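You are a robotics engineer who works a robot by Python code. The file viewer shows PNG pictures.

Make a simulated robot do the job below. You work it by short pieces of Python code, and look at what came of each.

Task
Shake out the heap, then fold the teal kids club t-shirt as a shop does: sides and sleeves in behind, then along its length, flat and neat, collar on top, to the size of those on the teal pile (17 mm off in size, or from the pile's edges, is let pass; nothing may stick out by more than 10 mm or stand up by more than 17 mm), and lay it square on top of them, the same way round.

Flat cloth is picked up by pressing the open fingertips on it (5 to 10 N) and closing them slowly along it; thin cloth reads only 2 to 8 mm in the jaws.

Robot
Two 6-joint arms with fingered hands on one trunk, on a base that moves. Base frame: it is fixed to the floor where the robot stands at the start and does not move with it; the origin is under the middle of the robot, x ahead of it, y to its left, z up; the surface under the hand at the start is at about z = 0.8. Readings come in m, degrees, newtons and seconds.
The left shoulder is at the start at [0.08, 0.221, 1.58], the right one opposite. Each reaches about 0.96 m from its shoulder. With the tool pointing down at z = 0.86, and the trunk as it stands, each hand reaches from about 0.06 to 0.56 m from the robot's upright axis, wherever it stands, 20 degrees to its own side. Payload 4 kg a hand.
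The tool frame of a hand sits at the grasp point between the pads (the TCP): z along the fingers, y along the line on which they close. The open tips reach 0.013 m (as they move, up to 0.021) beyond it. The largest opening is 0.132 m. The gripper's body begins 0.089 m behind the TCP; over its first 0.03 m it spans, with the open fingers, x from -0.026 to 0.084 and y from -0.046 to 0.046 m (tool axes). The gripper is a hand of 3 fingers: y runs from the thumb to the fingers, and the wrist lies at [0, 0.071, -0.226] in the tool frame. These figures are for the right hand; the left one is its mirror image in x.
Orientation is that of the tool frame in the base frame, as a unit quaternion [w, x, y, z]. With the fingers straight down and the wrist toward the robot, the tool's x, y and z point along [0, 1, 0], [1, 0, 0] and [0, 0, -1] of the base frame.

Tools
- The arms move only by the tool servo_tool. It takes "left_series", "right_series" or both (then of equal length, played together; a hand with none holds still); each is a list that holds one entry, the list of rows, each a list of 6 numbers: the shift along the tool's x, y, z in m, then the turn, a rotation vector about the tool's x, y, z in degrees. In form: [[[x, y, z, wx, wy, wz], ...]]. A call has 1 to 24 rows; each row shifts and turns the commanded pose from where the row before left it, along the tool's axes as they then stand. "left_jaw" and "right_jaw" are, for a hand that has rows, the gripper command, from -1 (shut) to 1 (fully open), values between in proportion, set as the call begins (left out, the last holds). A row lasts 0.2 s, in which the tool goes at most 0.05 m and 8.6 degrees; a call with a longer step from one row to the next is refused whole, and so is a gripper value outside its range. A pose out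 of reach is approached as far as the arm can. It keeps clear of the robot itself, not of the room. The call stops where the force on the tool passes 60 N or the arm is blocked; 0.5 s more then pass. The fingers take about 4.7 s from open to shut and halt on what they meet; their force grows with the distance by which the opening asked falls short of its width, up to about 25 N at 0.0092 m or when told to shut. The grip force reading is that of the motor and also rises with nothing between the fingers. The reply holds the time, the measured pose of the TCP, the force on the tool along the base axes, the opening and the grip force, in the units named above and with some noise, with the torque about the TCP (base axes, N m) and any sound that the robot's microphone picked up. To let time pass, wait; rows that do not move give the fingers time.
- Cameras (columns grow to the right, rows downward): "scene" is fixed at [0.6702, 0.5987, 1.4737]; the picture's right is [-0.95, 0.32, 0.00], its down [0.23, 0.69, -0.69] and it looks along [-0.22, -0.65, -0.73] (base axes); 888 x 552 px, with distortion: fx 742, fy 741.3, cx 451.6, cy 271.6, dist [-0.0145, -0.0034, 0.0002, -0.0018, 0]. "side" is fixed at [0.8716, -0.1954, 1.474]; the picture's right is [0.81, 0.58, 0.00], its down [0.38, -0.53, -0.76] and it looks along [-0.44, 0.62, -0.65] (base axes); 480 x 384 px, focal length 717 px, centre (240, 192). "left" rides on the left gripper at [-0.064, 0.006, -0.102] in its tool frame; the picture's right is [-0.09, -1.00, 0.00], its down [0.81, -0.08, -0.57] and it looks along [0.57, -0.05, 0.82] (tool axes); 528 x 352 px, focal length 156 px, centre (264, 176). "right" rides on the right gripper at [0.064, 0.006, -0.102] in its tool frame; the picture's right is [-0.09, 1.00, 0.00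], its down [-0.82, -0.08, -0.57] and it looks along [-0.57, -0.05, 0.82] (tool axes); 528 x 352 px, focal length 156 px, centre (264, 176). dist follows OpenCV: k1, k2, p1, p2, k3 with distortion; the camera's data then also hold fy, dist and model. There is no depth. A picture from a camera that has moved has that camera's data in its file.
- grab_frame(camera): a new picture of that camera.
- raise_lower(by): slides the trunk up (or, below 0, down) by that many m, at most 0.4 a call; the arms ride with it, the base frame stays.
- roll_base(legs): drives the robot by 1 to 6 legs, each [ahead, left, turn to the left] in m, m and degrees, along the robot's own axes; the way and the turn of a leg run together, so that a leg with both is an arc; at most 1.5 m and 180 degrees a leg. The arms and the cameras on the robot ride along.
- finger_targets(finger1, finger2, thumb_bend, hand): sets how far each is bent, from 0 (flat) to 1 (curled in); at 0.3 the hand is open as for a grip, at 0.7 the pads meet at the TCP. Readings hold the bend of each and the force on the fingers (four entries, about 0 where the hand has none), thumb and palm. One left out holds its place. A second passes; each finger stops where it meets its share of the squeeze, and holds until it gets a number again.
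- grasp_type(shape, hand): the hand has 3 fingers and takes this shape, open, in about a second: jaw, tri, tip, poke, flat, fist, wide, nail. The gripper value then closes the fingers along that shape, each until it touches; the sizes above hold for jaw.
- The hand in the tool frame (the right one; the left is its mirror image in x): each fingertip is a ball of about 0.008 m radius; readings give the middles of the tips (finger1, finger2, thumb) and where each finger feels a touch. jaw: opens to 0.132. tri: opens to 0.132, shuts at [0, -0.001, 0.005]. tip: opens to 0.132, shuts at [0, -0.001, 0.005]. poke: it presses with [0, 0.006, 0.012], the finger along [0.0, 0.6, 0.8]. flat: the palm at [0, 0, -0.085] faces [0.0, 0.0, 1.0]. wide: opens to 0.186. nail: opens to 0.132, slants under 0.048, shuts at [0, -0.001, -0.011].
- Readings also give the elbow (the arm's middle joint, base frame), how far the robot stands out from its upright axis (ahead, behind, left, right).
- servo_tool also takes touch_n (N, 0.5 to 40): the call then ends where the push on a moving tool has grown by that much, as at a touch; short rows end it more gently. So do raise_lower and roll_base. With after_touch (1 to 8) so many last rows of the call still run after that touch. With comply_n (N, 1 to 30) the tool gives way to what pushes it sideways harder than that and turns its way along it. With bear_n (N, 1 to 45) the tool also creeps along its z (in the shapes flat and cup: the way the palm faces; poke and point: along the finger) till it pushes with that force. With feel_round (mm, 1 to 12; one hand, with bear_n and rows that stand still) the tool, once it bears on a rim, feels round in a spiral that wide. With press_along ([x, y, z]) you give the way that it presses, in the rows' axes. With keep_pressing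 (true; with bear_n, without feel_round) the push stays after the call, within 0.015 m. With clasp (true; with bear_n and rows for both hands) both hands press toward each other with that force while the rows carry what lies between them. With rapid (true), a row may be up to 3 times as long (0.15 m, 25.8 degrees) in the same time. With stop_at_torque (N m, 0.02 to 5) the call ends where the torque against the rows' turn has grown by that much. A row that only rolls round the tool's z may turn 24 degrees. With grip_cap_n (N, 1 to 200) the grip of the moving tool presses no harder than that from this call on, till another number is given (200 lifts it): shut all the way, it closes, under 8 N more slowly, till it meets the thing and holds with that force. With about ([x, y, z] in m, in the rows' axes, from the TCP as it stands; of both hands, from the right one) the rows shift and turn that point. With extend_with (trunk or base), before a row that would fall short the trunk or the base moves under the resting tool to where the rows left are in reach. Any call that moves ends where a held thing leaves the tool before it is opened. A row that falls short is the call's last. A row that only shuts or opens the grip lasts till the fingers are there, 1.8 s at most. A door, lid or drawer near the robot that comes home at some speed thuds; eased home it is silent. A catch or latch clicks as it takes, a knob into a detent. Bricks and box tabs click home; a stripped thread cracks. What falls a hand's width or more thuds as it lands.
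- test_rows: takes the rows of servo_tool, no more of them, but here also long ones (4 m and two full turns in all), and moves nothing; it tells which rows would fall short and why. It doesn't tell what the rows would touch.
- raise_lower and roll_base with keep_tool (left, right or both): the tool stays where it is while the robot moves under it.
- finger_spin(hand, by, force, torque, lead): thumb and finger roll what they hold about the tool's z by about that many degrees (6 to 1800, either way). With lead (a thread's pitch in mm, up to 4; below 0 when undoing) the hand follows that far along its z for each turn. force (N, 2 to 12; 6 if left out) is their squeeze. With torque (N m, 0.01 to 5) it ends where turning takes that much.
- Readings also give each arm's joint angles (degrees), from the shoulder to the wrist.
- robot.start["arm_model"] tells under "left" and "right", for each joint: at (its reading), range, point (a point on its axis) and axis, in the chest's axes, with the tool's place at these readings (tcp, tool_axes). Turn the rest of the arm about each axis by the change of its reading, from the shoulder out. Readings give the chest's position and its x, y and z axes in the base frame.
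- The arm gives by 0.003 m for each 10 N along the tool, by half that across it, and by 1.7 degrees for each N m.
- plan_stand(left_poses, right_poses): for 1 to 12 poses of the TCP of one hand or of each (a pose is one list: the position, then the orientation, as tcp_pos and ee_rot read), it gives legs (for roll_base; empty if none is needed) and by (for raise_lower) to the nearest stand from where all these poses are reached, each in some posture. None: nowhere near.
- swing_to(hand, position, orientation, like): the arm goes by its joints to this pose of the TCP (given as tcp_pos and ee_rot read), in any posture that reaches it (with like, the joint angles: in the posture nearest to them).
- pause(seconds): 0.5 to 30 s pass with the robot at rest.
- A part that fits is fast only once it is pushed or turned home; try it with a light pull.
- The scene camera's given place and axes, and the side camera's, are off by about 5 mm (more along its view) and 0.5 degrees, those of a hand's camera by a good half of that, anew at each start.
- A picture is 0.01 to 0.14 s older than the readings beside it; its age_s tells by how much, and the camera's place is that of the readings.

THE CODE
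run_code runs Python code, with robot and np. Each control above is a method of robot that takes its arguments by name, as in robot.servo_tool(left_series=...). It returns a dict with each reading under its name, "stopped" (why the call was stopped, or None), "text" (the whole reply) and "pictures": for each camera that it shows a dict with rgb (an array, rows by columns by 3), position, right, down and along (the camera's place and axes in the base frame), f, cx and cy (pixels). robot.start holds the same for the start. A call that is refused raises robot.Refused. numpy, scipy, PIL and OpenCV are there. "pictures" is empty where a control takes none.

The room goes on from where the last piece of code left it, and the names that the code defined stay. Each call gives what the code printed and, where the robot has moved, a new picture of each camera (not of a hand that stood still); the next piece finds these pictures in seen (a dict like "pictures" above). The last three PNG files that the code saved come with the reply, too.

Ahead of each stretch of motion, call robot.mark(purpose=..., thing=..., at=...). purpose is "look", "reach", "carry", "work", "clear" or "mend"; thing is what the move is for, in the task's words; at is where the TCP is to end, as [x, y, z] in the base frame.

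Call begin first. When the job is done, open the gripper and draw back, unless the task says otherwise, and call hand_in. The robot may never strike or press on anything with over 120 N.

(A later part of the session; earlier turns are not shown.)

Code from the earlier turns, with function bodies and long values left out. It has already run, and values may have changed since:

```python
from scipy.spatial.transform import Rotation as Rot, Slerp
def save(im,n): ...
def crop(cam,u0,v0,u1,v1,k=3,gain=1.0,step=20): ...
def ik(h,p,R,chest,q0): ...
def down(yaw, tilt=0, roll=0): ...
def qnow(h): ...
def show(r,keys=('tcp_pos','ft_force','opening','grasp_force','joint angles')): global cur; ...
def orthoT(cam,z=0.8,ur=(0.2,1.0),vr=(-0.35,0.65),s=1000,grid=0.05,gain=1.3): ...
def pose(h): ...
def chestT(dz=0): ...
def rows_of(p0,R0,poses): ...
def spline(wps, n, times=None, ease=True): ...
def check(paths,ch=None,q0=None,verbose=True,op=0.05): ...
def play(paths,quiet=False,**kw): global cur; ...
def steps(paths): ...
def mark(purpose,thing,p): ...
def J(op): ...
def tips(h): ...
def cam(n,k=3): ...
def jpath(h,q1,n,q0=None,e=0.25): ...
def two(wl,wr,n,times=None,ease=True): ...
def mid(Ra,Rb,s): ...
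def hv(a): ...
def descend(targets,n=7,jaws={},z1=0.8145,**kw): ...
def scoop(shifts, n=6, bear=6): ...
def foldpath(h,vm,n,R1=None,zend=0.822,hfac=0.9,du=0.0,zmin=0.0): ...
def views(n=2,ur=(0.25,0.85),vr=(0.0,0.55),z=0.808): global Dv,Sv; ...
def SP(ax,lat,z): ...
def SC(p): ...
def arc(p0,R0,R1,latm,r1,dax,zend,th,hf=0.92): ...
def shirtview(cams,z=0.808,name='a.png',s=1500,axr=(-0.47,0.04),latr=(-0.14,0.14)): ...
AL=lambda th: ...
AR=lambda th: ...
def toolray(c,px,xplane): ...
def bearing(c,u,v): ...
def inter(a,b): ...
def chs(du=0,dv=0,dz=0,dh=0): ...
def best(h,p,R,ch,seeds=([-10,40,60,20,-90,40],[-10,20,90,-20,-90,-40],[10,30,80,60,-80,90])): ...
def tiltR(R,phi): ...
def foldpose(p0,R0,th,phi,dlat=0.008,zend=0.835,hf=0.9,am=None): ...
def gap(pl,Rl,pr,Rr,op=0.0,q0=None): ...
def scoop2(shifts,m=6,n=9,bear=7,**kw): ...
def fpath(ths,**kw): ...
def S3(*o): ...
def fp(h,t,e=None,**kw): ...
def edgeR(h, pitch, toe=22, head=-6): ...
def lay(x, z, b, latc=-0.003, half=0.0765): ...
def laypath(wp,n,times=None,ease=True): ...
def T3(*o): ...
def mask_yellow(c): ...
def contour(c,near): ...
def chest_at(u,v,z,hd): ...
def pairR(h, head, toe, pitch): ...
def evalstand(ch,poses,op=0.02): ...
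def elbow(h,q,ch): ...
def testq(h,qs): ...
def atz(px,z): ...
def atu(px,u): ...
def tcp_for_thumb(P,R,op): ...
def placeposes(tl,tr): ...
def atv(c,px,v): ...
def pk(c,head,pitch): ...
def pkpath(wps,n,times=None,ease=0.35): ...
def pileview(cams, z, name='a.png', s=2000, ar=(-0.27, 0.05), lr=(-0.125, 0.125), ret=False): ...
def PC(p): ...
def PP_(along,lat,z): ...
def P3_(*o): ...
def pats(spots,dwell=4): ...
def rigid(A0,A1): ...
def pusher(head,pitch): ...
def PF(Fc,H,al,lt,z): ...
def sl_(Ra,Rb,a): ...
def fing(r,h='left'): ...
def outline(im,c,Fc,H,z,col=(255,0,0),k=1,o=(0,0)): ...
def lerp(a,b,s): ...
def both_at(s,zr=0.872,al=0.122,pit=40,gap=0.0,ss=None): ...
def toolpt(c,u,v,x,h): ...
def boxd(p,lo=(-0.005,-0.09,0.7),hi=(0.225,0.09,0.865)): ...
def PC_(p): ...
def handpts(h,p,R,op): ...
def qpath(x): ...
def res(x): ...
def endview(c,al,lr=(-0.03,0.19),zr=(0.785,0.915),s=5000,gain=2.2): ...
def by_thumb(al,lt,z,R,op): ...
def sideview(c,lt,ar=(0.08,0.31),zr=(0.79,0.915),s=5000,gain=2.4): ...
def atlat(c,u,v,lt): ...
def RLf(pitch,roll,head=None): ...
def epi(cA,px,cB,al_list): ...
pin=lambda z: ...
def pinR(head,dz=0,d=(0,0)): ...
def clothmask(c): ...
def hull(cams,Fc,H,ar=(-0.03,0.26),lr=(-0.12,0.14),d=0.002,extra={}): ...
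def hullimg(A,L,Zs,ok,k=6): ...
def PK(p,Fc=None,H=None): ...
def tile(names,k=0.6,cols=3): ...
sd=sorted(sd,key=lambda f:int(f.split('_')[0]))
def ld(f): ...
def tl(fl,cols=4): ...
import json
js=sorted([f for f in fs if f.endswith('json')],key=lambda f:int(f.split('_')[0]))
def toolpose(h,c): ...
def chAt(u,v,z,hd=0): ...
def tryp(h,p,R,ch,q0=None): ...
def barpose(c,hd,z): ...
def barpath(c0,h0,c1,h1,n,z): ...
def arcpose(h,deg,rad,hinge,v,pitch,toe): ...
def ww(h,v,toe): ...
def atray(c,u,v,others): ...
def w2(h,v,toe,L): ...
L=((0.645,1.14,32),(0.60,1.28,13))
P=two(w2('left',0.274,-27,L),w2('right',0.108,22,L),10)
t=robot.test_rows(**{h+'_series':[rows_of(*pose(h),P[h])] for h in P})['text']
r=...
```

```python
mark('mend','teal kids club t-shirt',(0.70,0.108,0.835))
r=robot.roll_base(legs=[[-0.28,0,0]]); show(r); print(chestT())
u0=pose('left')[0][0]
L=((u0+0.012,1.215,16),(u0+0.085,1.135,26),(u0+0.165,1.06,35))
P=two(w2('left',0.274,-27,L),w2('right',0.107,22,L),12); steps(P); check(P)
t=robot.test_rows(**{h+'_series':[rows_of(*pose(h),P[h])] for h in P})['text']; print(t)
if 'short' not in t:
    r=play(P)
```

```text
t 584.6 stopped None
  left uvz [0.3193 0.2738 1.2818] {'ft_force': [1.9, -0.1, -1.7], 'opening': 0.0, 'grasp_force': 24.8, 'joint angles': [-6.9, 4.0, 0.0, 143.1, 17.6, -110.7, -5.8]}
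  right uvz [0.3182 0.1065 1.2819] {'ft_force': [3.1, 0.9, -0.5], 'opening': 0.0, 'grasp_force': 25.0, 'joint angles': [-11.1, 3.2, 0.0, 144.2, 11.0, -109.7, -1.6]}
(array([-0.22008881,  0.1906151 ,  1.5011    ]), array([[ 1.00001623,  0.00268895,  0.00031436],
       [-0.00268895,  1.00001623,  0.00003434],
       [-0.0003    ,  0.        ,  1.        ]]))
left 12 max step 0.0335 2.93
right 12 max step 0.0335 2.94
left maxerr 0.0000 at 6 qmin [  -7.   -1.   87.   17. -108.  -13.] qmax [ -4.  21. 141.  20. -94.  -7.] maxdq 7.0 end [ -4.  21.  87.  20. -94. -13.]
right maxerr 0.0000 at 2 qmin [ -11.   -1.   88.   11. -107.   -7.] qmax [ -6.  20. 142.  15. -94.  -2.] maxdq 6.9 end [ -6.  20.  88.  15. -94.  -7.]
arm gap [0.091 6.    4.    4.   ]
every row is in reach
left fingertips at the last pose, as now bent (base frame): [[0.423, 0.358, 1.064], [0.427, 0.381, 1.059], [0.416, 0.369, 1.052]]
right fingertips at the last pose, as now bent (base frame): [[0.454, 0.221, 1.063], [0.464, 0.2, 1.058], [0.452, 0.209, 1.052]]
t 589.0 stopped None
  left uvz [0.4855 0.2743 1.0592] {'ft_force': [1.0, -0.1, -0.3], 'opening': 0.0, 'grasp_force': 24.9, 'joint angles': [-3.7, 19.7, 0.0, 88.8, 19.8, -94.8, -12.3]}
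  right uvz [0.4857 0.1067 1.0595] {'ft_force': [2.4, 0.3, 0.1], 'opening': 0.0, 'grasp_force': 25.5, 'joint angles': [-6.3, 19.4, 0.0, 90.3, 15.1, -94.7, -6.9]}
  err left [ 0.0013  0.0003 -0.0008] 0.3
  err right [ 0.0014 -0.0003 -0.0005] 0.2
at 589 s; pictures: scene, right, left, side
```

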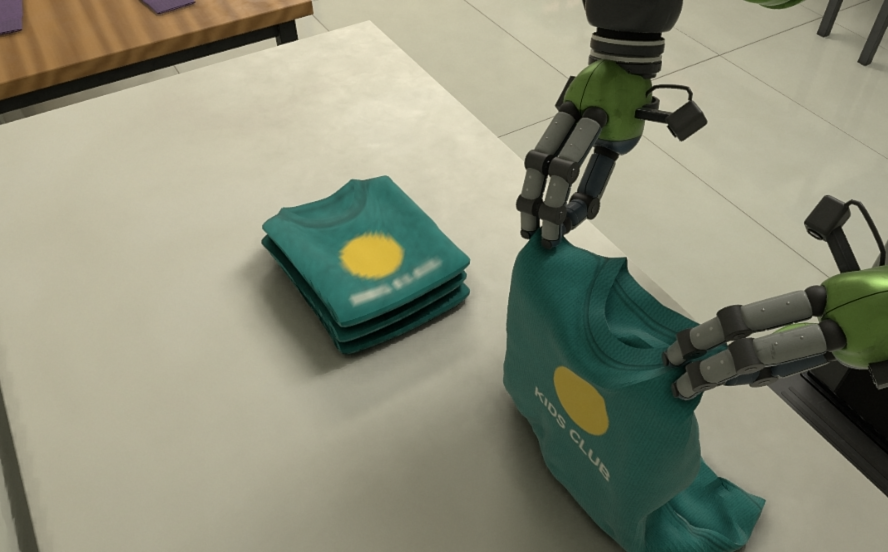

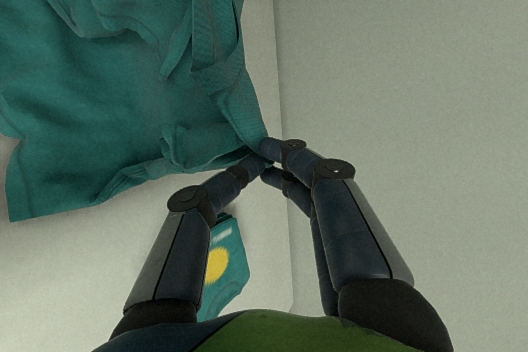

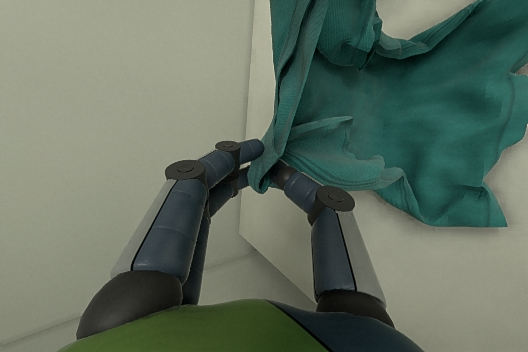

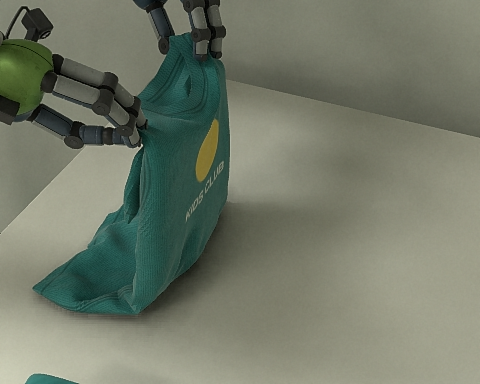

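```python
ch=chAt(0.065,0.19,1.501)
for h in ('left','right'):
    q,e=ik(h,*pose(h),ch,qnow(h)); print(q.round(),round(e,4),elbow(h,q,ch))
r=robot.roll_base(legs=[[0.285,0,0]],keep_tool='both'); show(r); print(chestT())
L=((0.565,0.985,45),(0.645,0.905,58),(0.705,0.835,70))
P=two(w2('left',0.274,-27,L),w2('right',0.107,22,L),13); steps(P); check(P)
t=robot.test_rows(**{h+'_series':[rows_of(*pose(h),P[h])] for h in P})['text']; print(t)
if 'short' not in t:
    r=play(P)
```

```text
[ -8. -23. 134.  19. -97.  -7.] 0.0 [-0.032  0.236 -0.361]
[-14. -23. 135.  13. -96.   1.] 0.0 [-0.03  -0.249 -0.361]
t 596.3 stopped None
  left uvz [0.4848 0.2698 1.0593] {'ft_force': [1.3, -0.3, -0.8], 'opening': 0.0, 'grasp_force': 25.2, 'joint angles': [-8.6, -23.4, 0.0, 135.0, 18.7, -96.2, -6.9]}
  right uvz [0.4834 0.1022 1.0599] {'ft_force': [2.8, -0.2, -0.3], 'opening': 0.0, 'grasp_force': 25.2, 'joint angles': [-14.6, -23.4, 0.0, 135.9, 12.9, -95.7, 1.4]}
(array([0.06395304, 0.18885015, 1.5011    ]), array([[ 0.99991063,  0.01074866,  0.00062871],
       [-0.01074866,  0.99991063,  0.00006869],
       [-0.0006    ,  0.        ,  1.        ]]))
left 13 max step 0.0326 3.75
right 13 max step 0.0328 3.76
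left maxerr 0.0013 at 12 qmin [  -7.  -20.   12.   19. -102.  -19.] qmax [ -3.  45. 131.  22. -80.  -8.] maxdq 26.9 end [ -3.  45.  12.  22. -80. -19.]
right maxerr 0.0000 at 11 qmin [ -14.  -20.   14.   13. -101.  -12.] qmax [ -6.  45. 132.  19. -80.   1.] maxdq 26.5 end [ -6.  45.  14.  19. -80. -12.]
arm gap [ 0.091 12.     4.     4.   ]
every row is in reach
left fingertips at the last pose, as now bent (base frame): [[0.64, 0.405, 0.837], [0.64, 0.428, 0.828], [0.627, 0.414, 0.829]]
right fingertips at the last pose, as now bent (base frame): [[0.67, 0.269, 0.835], [0.676, 0.246, 0.828], [0.662, 0.255, 0.828]]
t 600.9 stopped None
  left uvz [0.7055 0.2741 0.8354] {'ft_force': [-0.4, -0.7, 0.4], 'opening': 0.0, 'grasp_force': 24.8, 'joint angles': [-2.7, 38.0, 0.0, 27.1, 21.6, -87.2, -15.9]}
  right uvz [0.7053 0.1073 0.8352] {'ft_force': [1.8, 0.2, 0.7], 'opening': 0.0, 'grasp_force': 24.9, 'joint angles': [-6.4, 38.2, 0.0, 28.2, 18.6, -87.1, -10.1]}
  err left [0.0005 0.0001 0.0004] 0.2
  err right [0.0003 0.0003 0.0002] 0.2
at 601 s; pictures: scene, right, left, side
```

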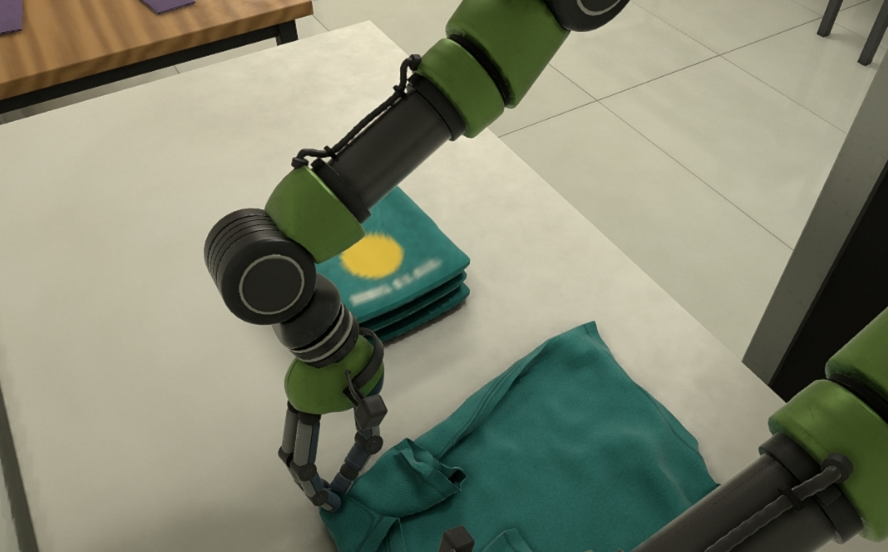

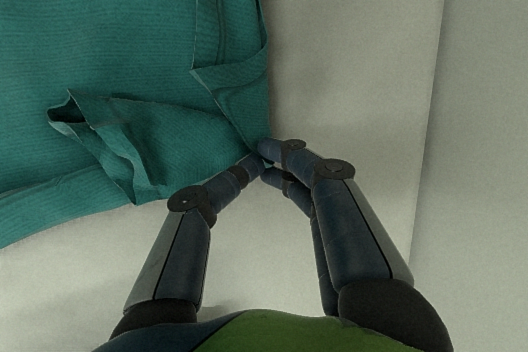

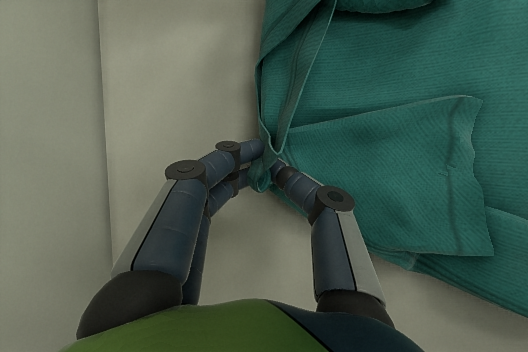

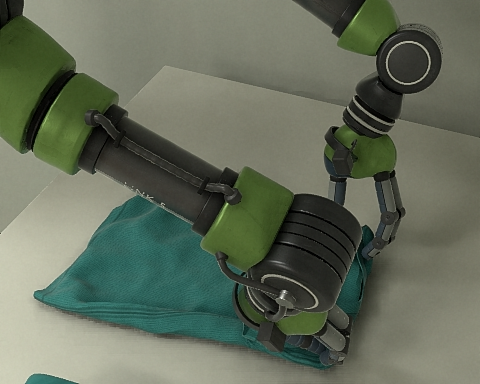

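```python
mark('mend','teal kids club t-shirt',(0.775,0.107,0.83))
r=robot.raise_lower(by=-0.06,keep_tool='both'); show(r)
def sw(h,v,toe):
    p,R=pose(h); R2=pairR(h,0,toe,60)
    a=[(p+[0.003*k,0,-0.0008*k],R) for k in range(1,5)]
    return a+spline([a[-1],(np.array([0.74,v,0.8295]),pairR(h,0,toe,65)),(np.array([0.775,v,0.8285]),R2),(np.array([0.782,v,0.85]),R2),(np.array([0.765,v,0.89]),pairR(h,0,toe,56))],12,times=[0,1,2.2,3,3.8],ease=False)
P={'left':sw('left',0.272,-27),'right':sw('right',0.113,22)}; steps(P); check(P)
t=robot.test_rows(**{h+'_series':[rows_of(*pose(h),P[h])] for h in P})['text']; print(t)
if 'short' not in t:
    r=play(P,left_jaw=J(0.028),right_jaw=J(0.028))
```

```text
t 602.5 stopped None
  left uvz [0.704  0.274  0.8362] {'ft_force': [0.0, -0.3, 0.6], 'opening': 0.0, 'grasp_force': 25.1, 'joint angles': [-2.8, 29.9, 0.0, 52.4, 22.2, -103.1, -9.5]}
  right uvz [0.7036 0.1071 0.8363] {'ft_force': [2.0, 0.3, 0.4], 'opening': 0.0, 'grasp_force': 24.9, 'joint angles': [-6.4, 30.6, 0.0, 52.7, 19.1, -103.0, -4.6]}
left 16 max step 0.0209 1.58
right 16 max step 0.0209 1.64
left maxerr 0.0000 at 11 qmin [  -3.   31.   24.   21. -102.  -18.] qmax [ -3.  45.  58.  22. -81. -10.] maxdq 10.7 end [ -3.  31.  58.  21. -97. -12.]
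right maxerr 0.0000 at 6 qmin [  -7.   32.   26.   18. -101.  -11.] qmax [ -6.  44.  58.  19. -81.  -5.] maxdq 10.4 end [ -7.  32.  58.  18. -96.  -6.]
arm gap [ 0.083 15.     4.     4.   ]
every row is in reach
left fingertips at the last pose, as now bent (base frame): [[0.699, 0.416, 0.893], [0.701, 0.439, 0.885], [0.688, 0.426, 0.882]]
right fingertips at the last pose, as now bent (base frame): [[0.729, 0.287, 0.89], [0.737, 0.265, 0.884], [0.724, 0.274, 0.882]]
t 607.1 stopped None
  left uvz [0.7658 0.2724 0.8893] {'ft_force': [0.2, -0.3, 0.3], 'opening': 0.0278, 'grasp_force': 0.0, 'joint angles': [-2.7, 30.5, 0.0, 59.1, 21.3, -97.2, -12.1]}
  right uvz [0.7656 0.113  0.8892] {'ft_force': [2.5, 0.1, 0.3], 'opening': 0.0286, 'grasp_force': 0.1, 'joint angles': [-6.8, 30.7, 0.0, 60.0, 17.8, -96.5, -6.1]}
  err left [ 0.0008  0.0004 -0.0007] 0.4
  err right [ 0.0006 -0.     -0.0008] 0.3
at 607 s; pictures: scene, right, left, side
```

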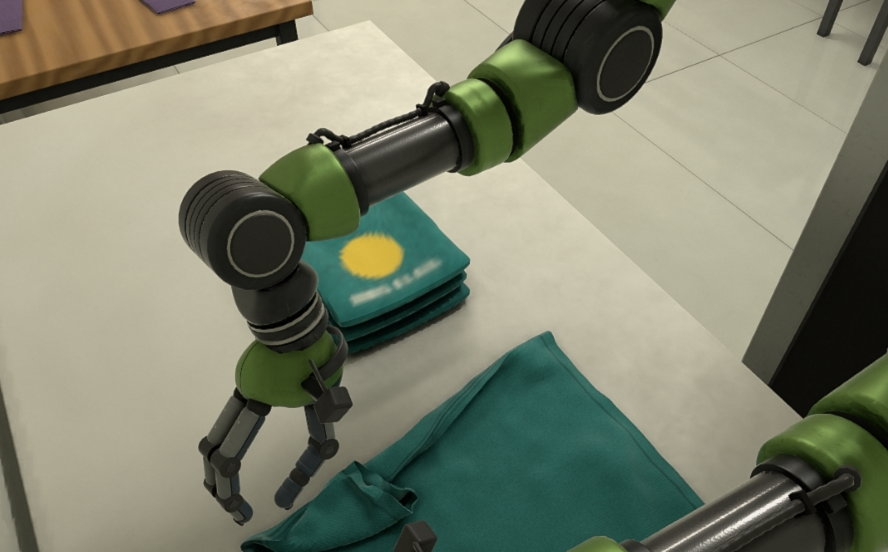

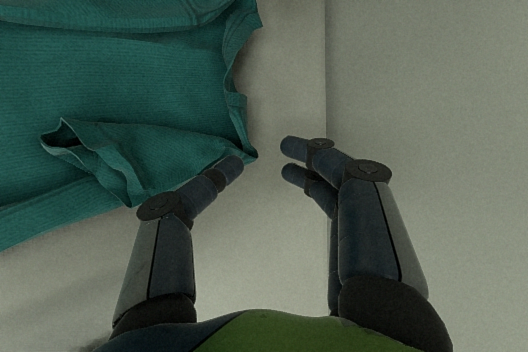

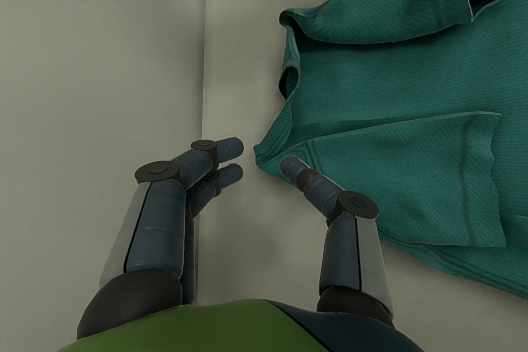

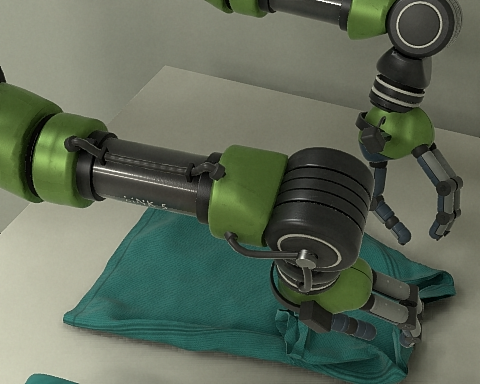

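```python
S=cam('scene',4);Sd=cam('side',4);Lc=cam('left',4);Rc=cam('right',4)
ur=(0.32,0.84);vr=(-0.02,0.42)
save(np.hstack([orthoT(S,0.804,ur,vr,s=1800,grid=0.05,gain=1.6),orthoT(Sd,0.804,ur,vr,s=1800,grid=0.05,gain=1.6)]),'a.png')
ur=(0.55,0.84);vr=(0.02,0.38)
save(np.hstack([orthoT(Lc,0.808,ur,vr,s=2400,grid=0.05,gain=2.2),orthoT(Rc,0.808,ur,vr,s=2400,grid=0.05,gain=2.2)]),'b.png')
```

```text
at 607 s; pictures: a.png, b.png
```

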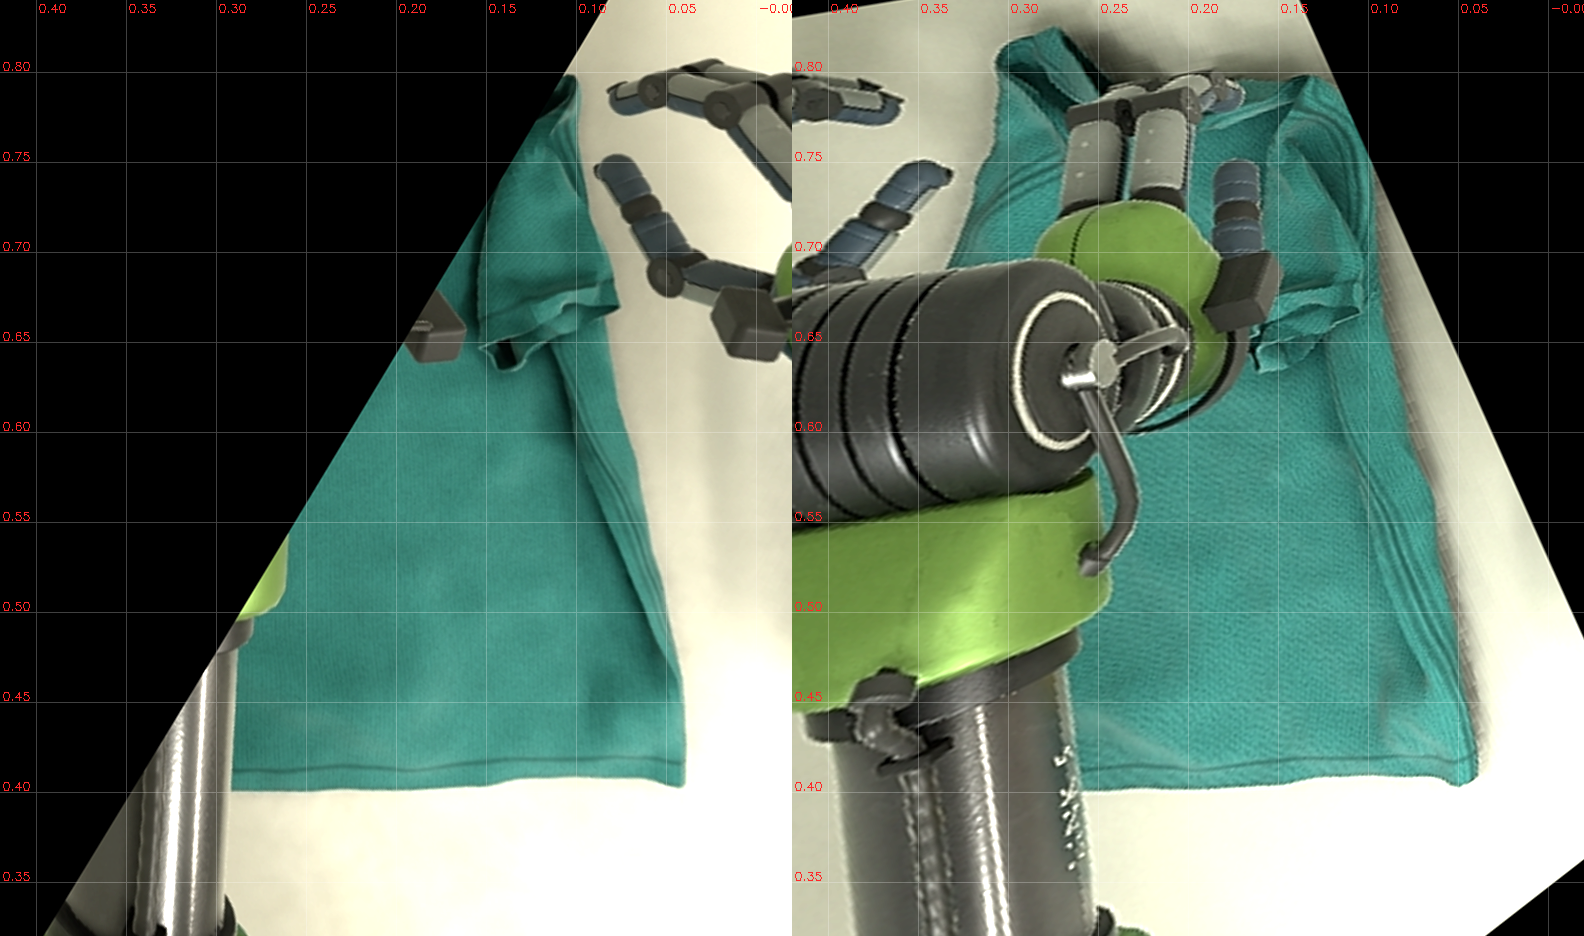

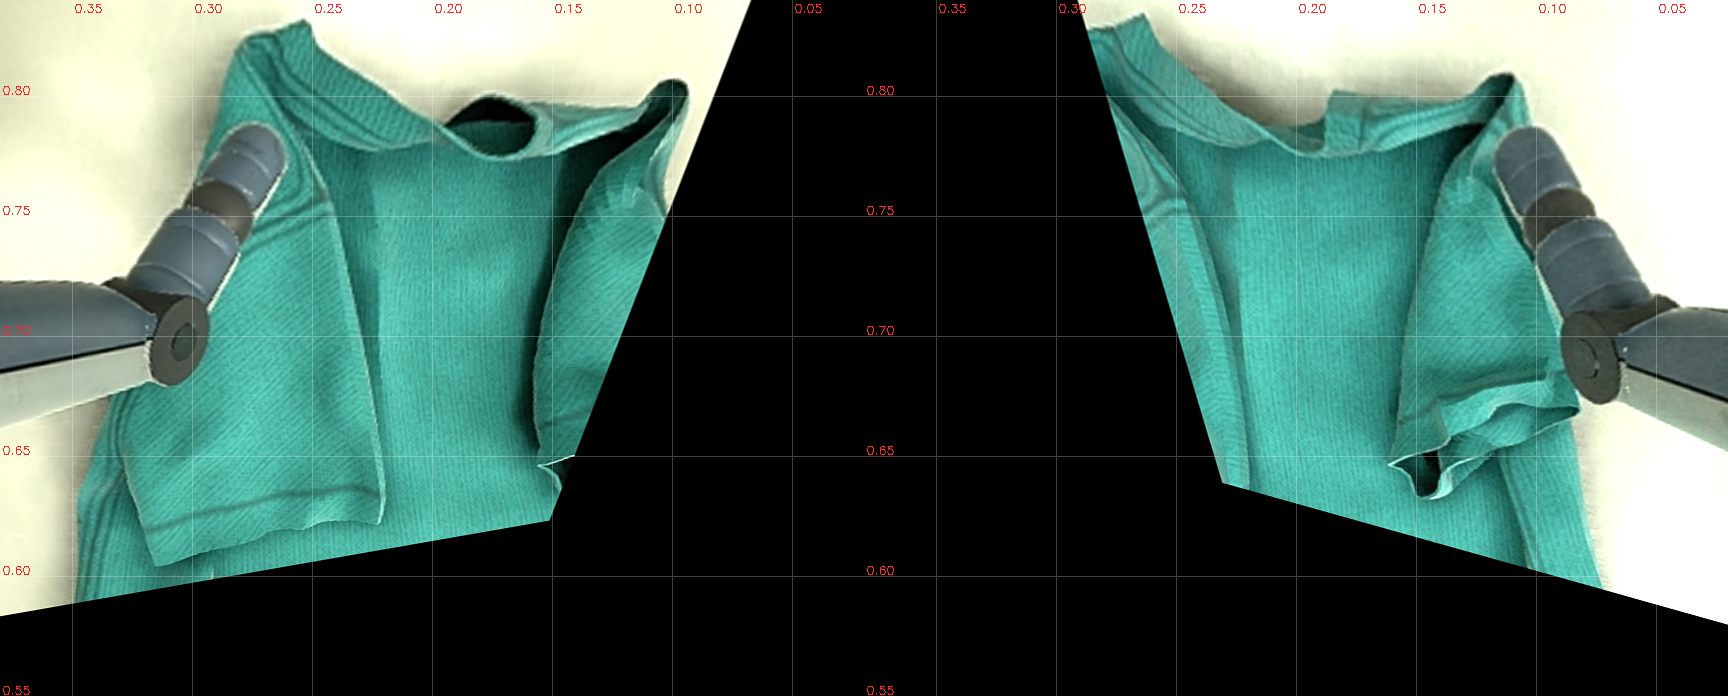

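```python
last={}
for f in js:
    n=int(f.split('_')[0]); h=f.split('_')[1][:-5]
    if h in('left','right') and 190<=n<=495:
        c=json.load(open('pics/'+f)); p,R=toolpose(h,c)
        if h not in last or np.linalg.norm(p-last[h])>0.003:
            print(n,h,p.round(3),'z',R[:,2].round(2),'yhead %.0f'%np.degrees(np.arctan2(R[1,1],R[0,1])))
        last[h]=p
sel=[];lastim=None
for f in sd:
    n=int(f.split('_')[0])
    if 245<=n<=470:
        im=ld(f)
        if lastim is None or (np.abs(im.astype(float)-lastim).max(2)>40).mean()>0.01: sel.append(f); lastim=im.astype(float)
print(len(sel)); save(tl(sel[:12]),'a.png'); save(tl(sel[12:24]),'b.png')
```

```text
190 right [0.645 0.08  0.817] z [ 0.01  0.01 -1.  ] yhead -148
192 left [0.632 0.431 0.815] z [-0.01 -0.   -1.  ] yhead 85
196 right [0.659 0.044 0.883] z [-0.01 -0.   -1.  ] yhead -150
196 left [0.658 0.476 0.884] z [-0.    0.01 -1.  ] yhead 70
203 right [0.66  0.032 0.819] z [-0.    0.01 -1.  ] yhead -150
203 left [0.665 0.487 0.818] z [-0.01 -0.   -1.  ] yhead 70
210 right [0.379 0.406 0.876] z [ 0.    0.01 -1.  ] yhead -92
216 right [0.377 0.392 0.816] z [-0.  0. -1.] yhead -90
220 right [0.376 0.376 0.84 ] z [-0.01 -0.   -1.  ] yhead -90
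222 left [0.663 0.434 0.899] z [-0.01 -0.01 -1.  ] yhead 81
232 left [0.664 0.219 0.825] z [-0.01 -0.   -1.  ] yhead 108
232 right [0.377 0.314 0.822] z [-0.01  0.42 -0.91] yhead -90
244 left [0.661 0.245 0.826] z [-0. -0. -1.] yhead 105
247 right [0.376 0.308 0.823] z [-0.01  0.42 -0.91] yhead -90
253 left [0.663 0.243 0.826] z [ 0.18  0.54 -0.82] yhead 100
256 right [0.377 0.301 0.822] z [-0.01  0.42 -0.91] yhead -90
265 right [0.375 0.281 0.823] z [-0.01  0.42 -0.91] yhead -90
274 left [0.659 0.2   0.909] z [ 0.13  0.23 -0.96] yhead 110
277 right [0.375 0.221 0.908] z [ 0.01  0.34 -0.94] yhead -92
299 left [0.655 0.16  0.901] z [ 0.25 -0.01 -0.97] yhead 120
319 left [0.617 0.024 0.875] z [-0.  0. -1.] yhead 80
323 right [0.365 0.102 0.869] z [-0.    0.01 -1.  ] yhead -98
329 left [0.614 0.017 0.815] z [-0. -0. -1.] yhead 72
330 right [0.371 0.101 0.816] z [-0.    0.01 -1.  ] yhead -98
333 left [0.617 0.024 0.815] z [-0. -0. -1.] yhead 72
334 right [0.373 0.11  0.816] z [-0.01  0.01 -1.  ] yhead -98
342 left [0.642 0.211 0.896] z [ 0.04 -0.45 -0.89] yhead 93
344 right [0.383 0.208 0.86 ] z [-0.02 -0.15 -0.99] yhead -96
353 left [0.648 0.245 0.831] z [ 0.06 -0.52 -0.85] yhead 98
355 right [0.386 0.235 0.823] z [-0.03 -0.2  -0.98] yhead -96
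366 left [0.648 0.265 0.916] z [ 0.07 -0.26 -0.96] yhead 105
369 right [0.406 0.204 0.909] z [ 0.02  0.09 -1.  ] yhead -105
378 left [0.609 0.184 0.884] z [-0.  0. -1.] yhead 112
382 right [0.42  0.1   0.915] z [-0.01  0.   -1.  ] yhead -115
384 left [0.606 0.18  0.84 ] z [-0.  0. -1.] yhead 112
393 left [0.621 0.214 0.852] z [ 0.05 -0.13 -0.99] yhead 112
400 left [0.634 0.243 0.832] z [ 0.13 -0.43 -0.9 ] yhead 108
411 left [0.654 0.282 0.917] z [ 0.15 -0.22 -0.96] yhead 125
444 left [0.648 0.215 0.824] z [-0.   -0.01 -1.  ] yhead 125
452 left [0.711 0.269 0.893] z [-0.01 -0.01 -1.  ] yhead 135
462 left [0.766 0.32  0.885] z [ 0.   -0.01 -1.  ] yhead 145
466 right [0.669 0.212 0.822] z [ 0.01  0.   -1.  ] yhead -144
478 right [0.656 0.241 0.862] z [-0.    0.01 -1.  ] yhead -144
489 right [0.656 0.243 0.821] z [-0.    0.01 -1.  ] yhead -144
494 right [0.657 0.243 0.918] z [-0.    0.01 -1.  ] yhead -144
494 left [0.767 0.319 0.985] z [ 0.   -0.01 -1.  ] yhead 145
19
at 607 s; pictures: a.png, b.png
```

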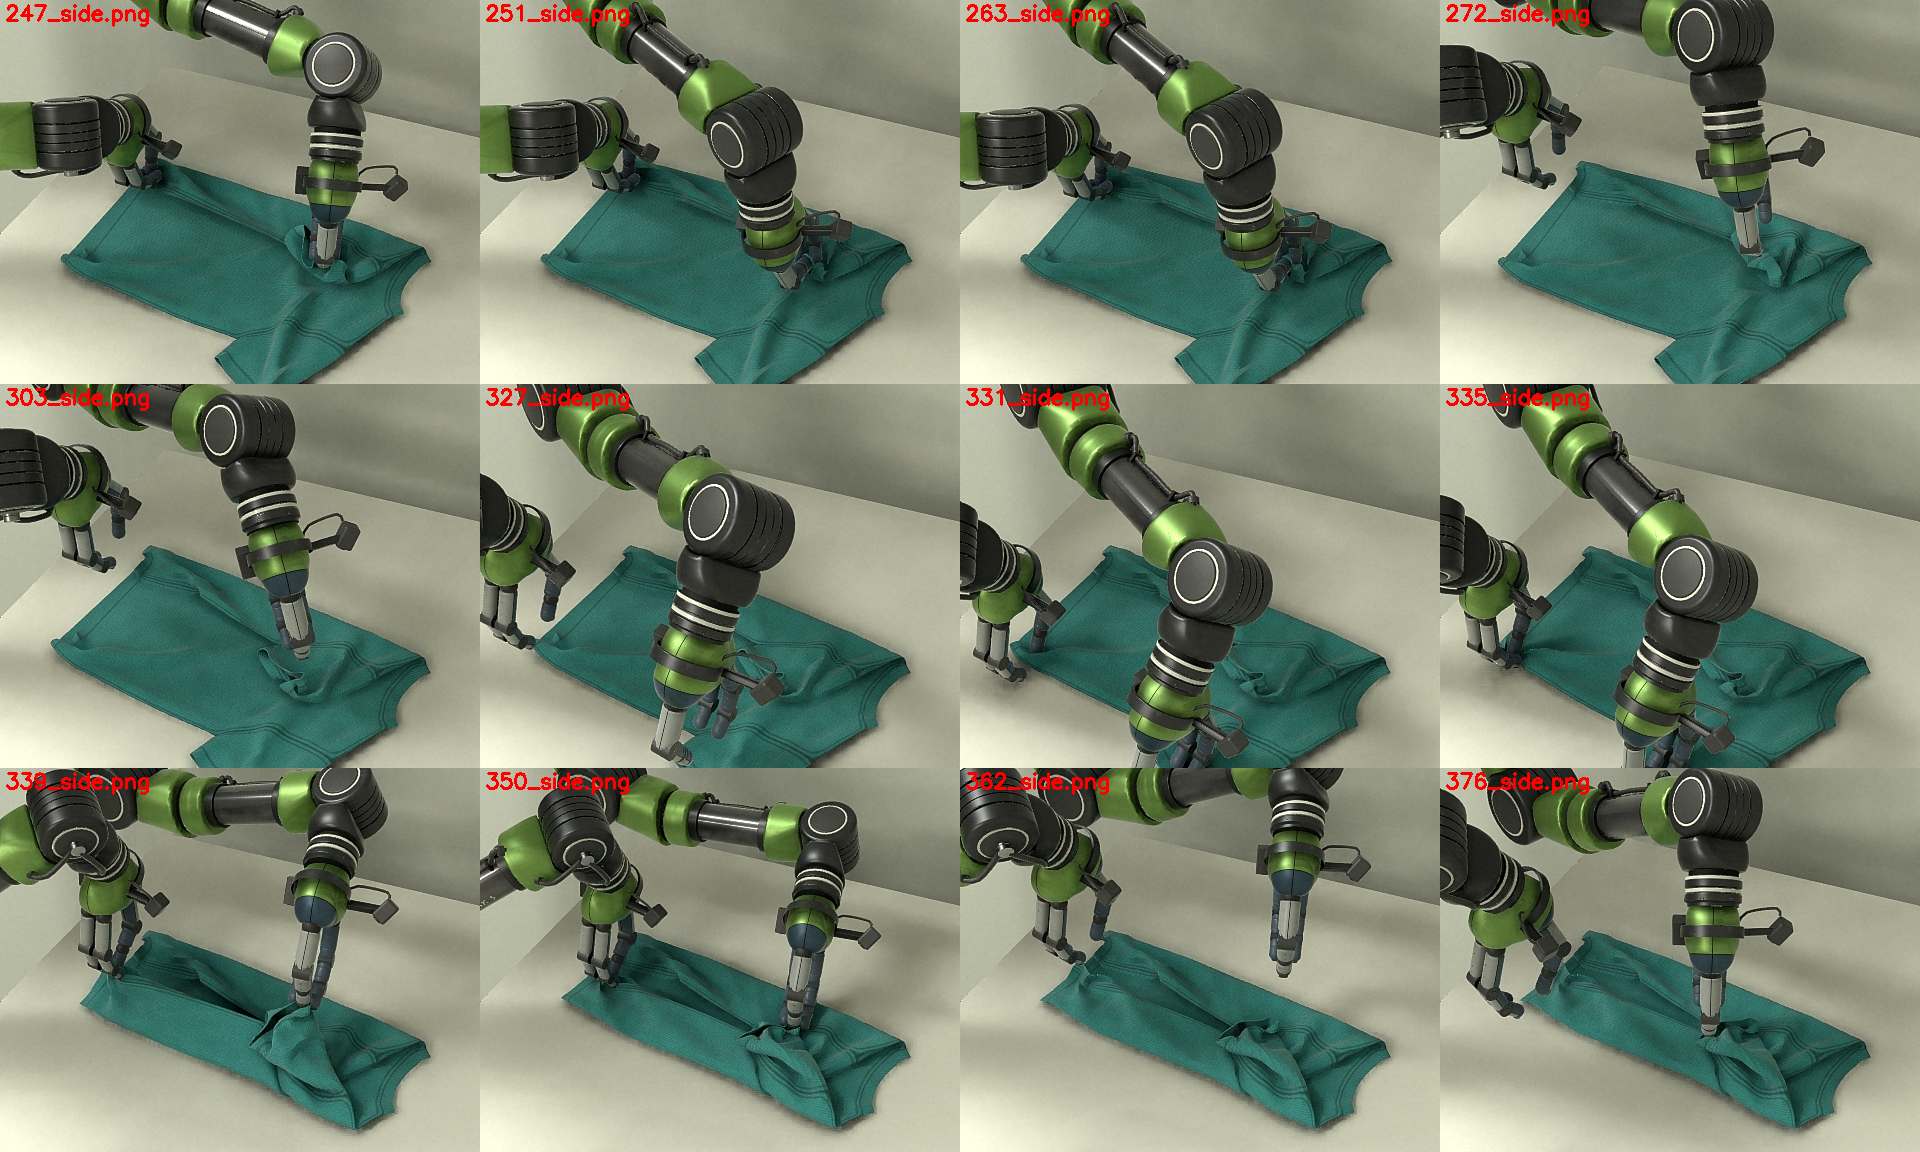

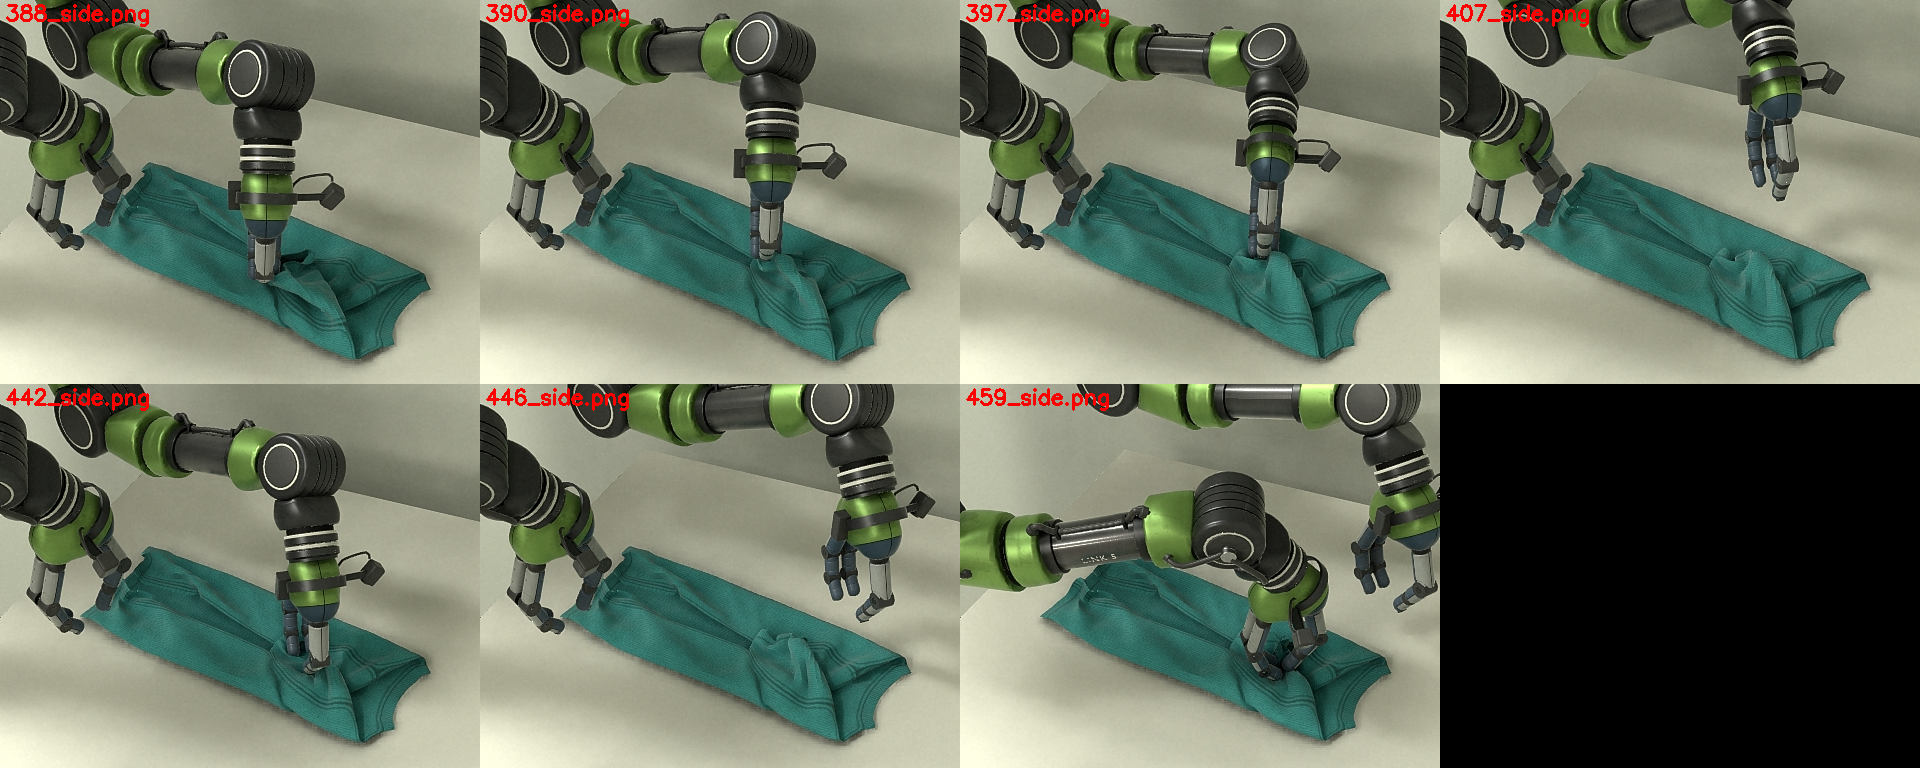

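```python
for cz in (1.441,1.50,1.55):
    ch=chAt(0.064,0.189,cz); print(cz)
    for nm,h,p,R in [('hov','right',(0.424,0.04,0.87),down(-95,0,0)),('pin','right',(0.424,0.04,0.815),down(-95,-3)),('back','right',(0.335,0.05,0.83),down(-95,-3)),('in','right',(0.335,0.165,0.825),down(-95,-10)),
                     ('apex','right',(0.335,0.11,0.88),down(-95,-5)),('pinL','left',(0.424,0.37,0.815),down(95,-3)),('arm','left',(0.55,0.33,0.82),down(95,-3)),('sh','right',(0.665,0.125,0.83),down(-60,-3)),('shp','left',(0.70,0.27,0.815),down(38,-3))]:
        q,e=ik(h,np.array(p),R,ch,np.array([-20,0,100,30,-100,80.]) if h=='right' else np.array([-20,0,100,30,-100,80.])); print('  ',nm,q.round(),round(e,4),elbow(h,q,ch))
```

```text
1.441
   hov [ -0. -16. 116.  40. -95. 101.] 0.0 [ 0.011 -0.222 -0.371]
   pin [  2. -16. 106.  43. -89.  93.] 0.0 [ 0.011 -0.219 -0.371]
   back [ -0. -30. 118.  43. -86.  93.] 0.0 [-0.077 -0.222 -0.345]
   in [-26. -27. 114.  47. -65. 109.] 0.0 [-0.045 -0.28  -0.353]
   apex [-16. -29. 126.  42. -81. 110.] 0.0 [-0.068 -0.262 -0.347]
   pinL [  9. -15. 106.  43. -93.  88.] 0.0 [ 0.014  0.21  -0.371]
   arm [  0.   3.  88.  43. -88.  94.] 0.0 [ 0.136  0.22  -0.371]
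   sh [ -9.  35.  44.  40. -96.  67.] 0.0 [ 0.318 -0.185 -0.285]
   shp [ -8.  51.  12.  29. -91.  39.] 0.0202 [ 0.387  0.175 -0.205]
1.5
   hov [ -0. -16. 106.  40. -87.  95.] 0.0 [ 0.011 -0.222 -0.371]
   pin [  2. -14.  95.  43. -81.  86.] 0.0 [ 0.021 -0.22  -0.373]
   back [ -0. -28. 107.  44. -79.  87.] 0.0 [-0.066 -0.222 -0.35 ]
   in [-26. -24. 102.  50. -59. 101.] 0.0 [-0.033 -0.274 -0.357]
   apex [-16. -28. 116.  44. -74. 103.] 0.0 [-0.064 -0.261 -0.348]
   pinL [  9. -14.  95.  43. -86.  81.] 0.0 [ 0.025  0.212 -0.373]
   arm [  0.   5.  76.  44. -81.  87.] 0.0 [ 0.146  0.221 -0.369]
   sh [ -9.  46.  12.  40. -79.  53.] 0.0055 [ 0.367 -0.177 -0.233]
   shp [ -8.  47.  12.  30. -83.  36.] 0.0436 [ 0.371  0.176 -0.228]
1.55
   hov [ -0. -14.  97.  40. -81.  89.] 0.0 [ 0.02  -0.222 -0.373]
   pin [  2. -12.  84.  45. -75.  80.] 0.0 [ 0.038 -0.22  -0.375]
   back [ -0. -25.  97.  45. -73.  81.] 0.0 [-0.049 -0.222 -0.356]
   in [-26. -22.  91.  54. -54.  93.] 0.0 [-0.017 -0.266 -0.363]
   apex [-16. -27. 106.  45. -68.  97.] 0.0 [-0.054 -0.258 -0.352]
   pinL [  9. -11.  83.  44. -80.  75.] 0.0 [ 0.042  0.215 -0.375]
   arm [  0.   8.  63.  45. -74.  80.] 0.0 [ 0.166  0.221 -0.365]
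   sh [ -9.  42.  12.  41. -72.  50.] 0.0284 [ 0.351 -0.177 -0.251]
   shp [ -9.  43.  12.  30. -76.  34.] 0.0663 [ 0.356  0.177 -0.247]
at 607 s; pictures: none, as the robot has not moved
```

```python
hl=(np.array([0.424,0.365,0.872]),down(95,-3)); hr=(np.array([0.424,0.042,0.872]),down(-95,-3))
def via(h,end,dz=0.03):
    a=pose(h); m=lerp(a,end,0.5) if False else None
    Rm=Slerp([0,1],Rot.from_matrix([a[1],end[1]]))(0.5).as_matrix()
    return [a,((a[0]+end[0])/2+[0,0,dz],Rm),end]
P=two(via('left',hl),via('right',hr),17); steps(P); check(P)
t=robot.test_rows(**{h+'_series':[rows_of(*pose(h),P[h])] for h in P})['text']; print(t)
if 'short' not in t:
    mark('mend','teal kids club t-shirt',(0.424,0.042,0.815))
    r=play(P,left_jaw=J(0.058),right_jaw=J(0.058))
    S=cam('scene',4);Sd=cam('side',4);Lc=cam('left',4);Rc=cam('right',4)
    ur=(0.32,0.84);vr=(-0.02,0.42)
    save(np.hstack([orthoT(S,0.804,ur,vr,s=1800,grid=0.05,gain=1.6),orthoT(Sd,0.804,ur,vr,s=1800,grid=0.05,gain=1.6)]),'a.png')
    save(np.hstack([orthoT(Lc,0.803,(0.34,0.52),(0.26,0.44),s=4000,grid=0.02,gain=2.0),orthoT(Rc,0.803,(0.34,0.52),(-0.03,0.15),s=4000,grid=0.02,gain=2.0)]),'b.png')
```

```text
left 17 max step 0.0281 8.68
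right 17 max step 0.0277 8.52
left maxerr 0.0000 at 6 qmin [  -3.  -16.   62.   22. -111.   -7.] qmax [  9.  29. 116.  44. -99.  95.] maxdq 9.4 end [   9.  -16.  116.   44. -100.   95.]
right maxerr 0.0000 at 5 qmin [  -7.  -16.   63.   19. -109.   -1.] qmax [  1.  29. 116.  43. -95. 100.] maxdq 9.3 end [  1. -16. 116.  43. -95. 100.]
arm gap [0.084 0.    4.    4.   ]
every row is in reach
left fingertips at the last pose, as now bent (base frame): [[0.343, 0.47, 0.864], [0.32, 0.463, 0.863], [0.345, 0.423, 0.867]]
right fingertips at the last pose, as now bent (base frame): [[0.421, 0.111, 0.864], [0.397, 0.108, 0.864], [0.404, 0.154, 0.867]]
Traceback (most recent call last):
  File "code288", line 10, in <module>
    r=play(P,left_jaw=J(0.058),right_jaw=J(0.058))
  File "code9", line 76, in play
    r=robot.servo_tool(**{h+'_series':[R[h]] for h in R},**kw)
Refused: row 9 steps farther than a row can; nothing moved
at 607 s; pictures: scene, side
```

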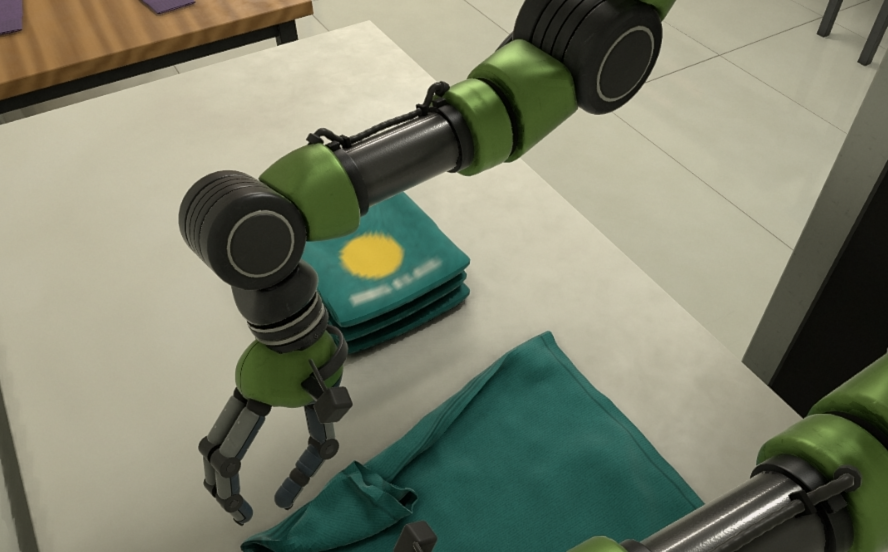

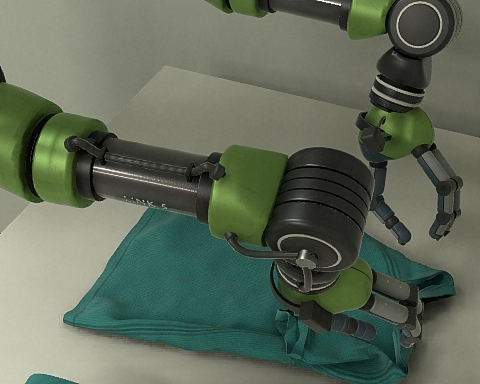

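```python
def go(P,purpose=None,**kw):
    steps(P); check(P)
    t=robot.test_rows(**{h+'_series':[rows_of(*pose(h),P[h])] for h in P})['text']
    if 'short' in t: print(t); return None
    if purpose: mark(purpose,'teal kids club t-shirt',P['right' if 'right' in P else 'left'][-1][0])
    return play(P,**kw)
P=two(via('left',hl),via('right',hr),18)
r=go(P,'mend',left_jaw=J(0.058),right_jaw=J(0.058))
S=cam('scene',4);Sd=cam('side',4);Lc=cam('left',4);Rc=cam('right',4)
ur=(0.32,0.84);vr=(-0.02,0.42)
save(np.hstack([orthoT(S,0.804,ur,vr,s=1800,grid=0.05,gain=1.6),orthoT(Sd,0.804,ur,vr,s=1800,grid=0.05,gain=1.6)]),'a.png')
save(np.hstack([orthoT(Lc,0.803,(0.34,0.52),(0.26,0.44),s=4000,grid=0.02,gain=2.0),orthoT(Rc,0.803,(0.34,0.52),(-0.03,0.15),s=4000,grid=0.02,gain=2.0)]),'b.png')
```

```text
left 18 max step 0.0264 8.17
right 18 max step 0.026 8.01
left maxerr 0.0000 at 3 qmin [  -3.  -16.   62.   22. -111.   -8.] qmax [  9.  29. 116.  44. -99.  95.] maxdq 8.8 end [   9.  -16.  116.   44. -100.   95.]
right maxerr 0.0000 at 5 qmin [  -7.  -16.   63.   19. -109.   -2.] qmax [  1.  29. 116.  43. -95. 100.] maxdq 8.7 end [  1. -16. 116.  43. -95. 100.]
arm gap [0.084 0.    4.    4.   ]
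t 612.1 stopped None
  left uvz [0.4244 0.3642 0.8697] {'ft_force': [0.5, -0.7, 0.6], 'opening': 0.0573, 'grasp_force': 0.0, 'joint angles': [8.4, -16.7, 0.0, 116.5, 43.4, -98.7, 94.5]}
  right uvz [0.4252 0.042  0.8698] {'ft_force': [0.8, -0.4, 0.6], 'opening': 0.0578, 'grasp_force': 0.1, 'joint angles': [0.8, -16.2, 0.0, 116.1, 42.9, -94.5, 99.1]}
  err left [ 0.0004 -0.0008 -0.0023] 0.3
  err right [ 0.0012 -0.     -0.0022] 0.4
at 612 s; pictures: scene, right, left, side, a.png, b.png
```

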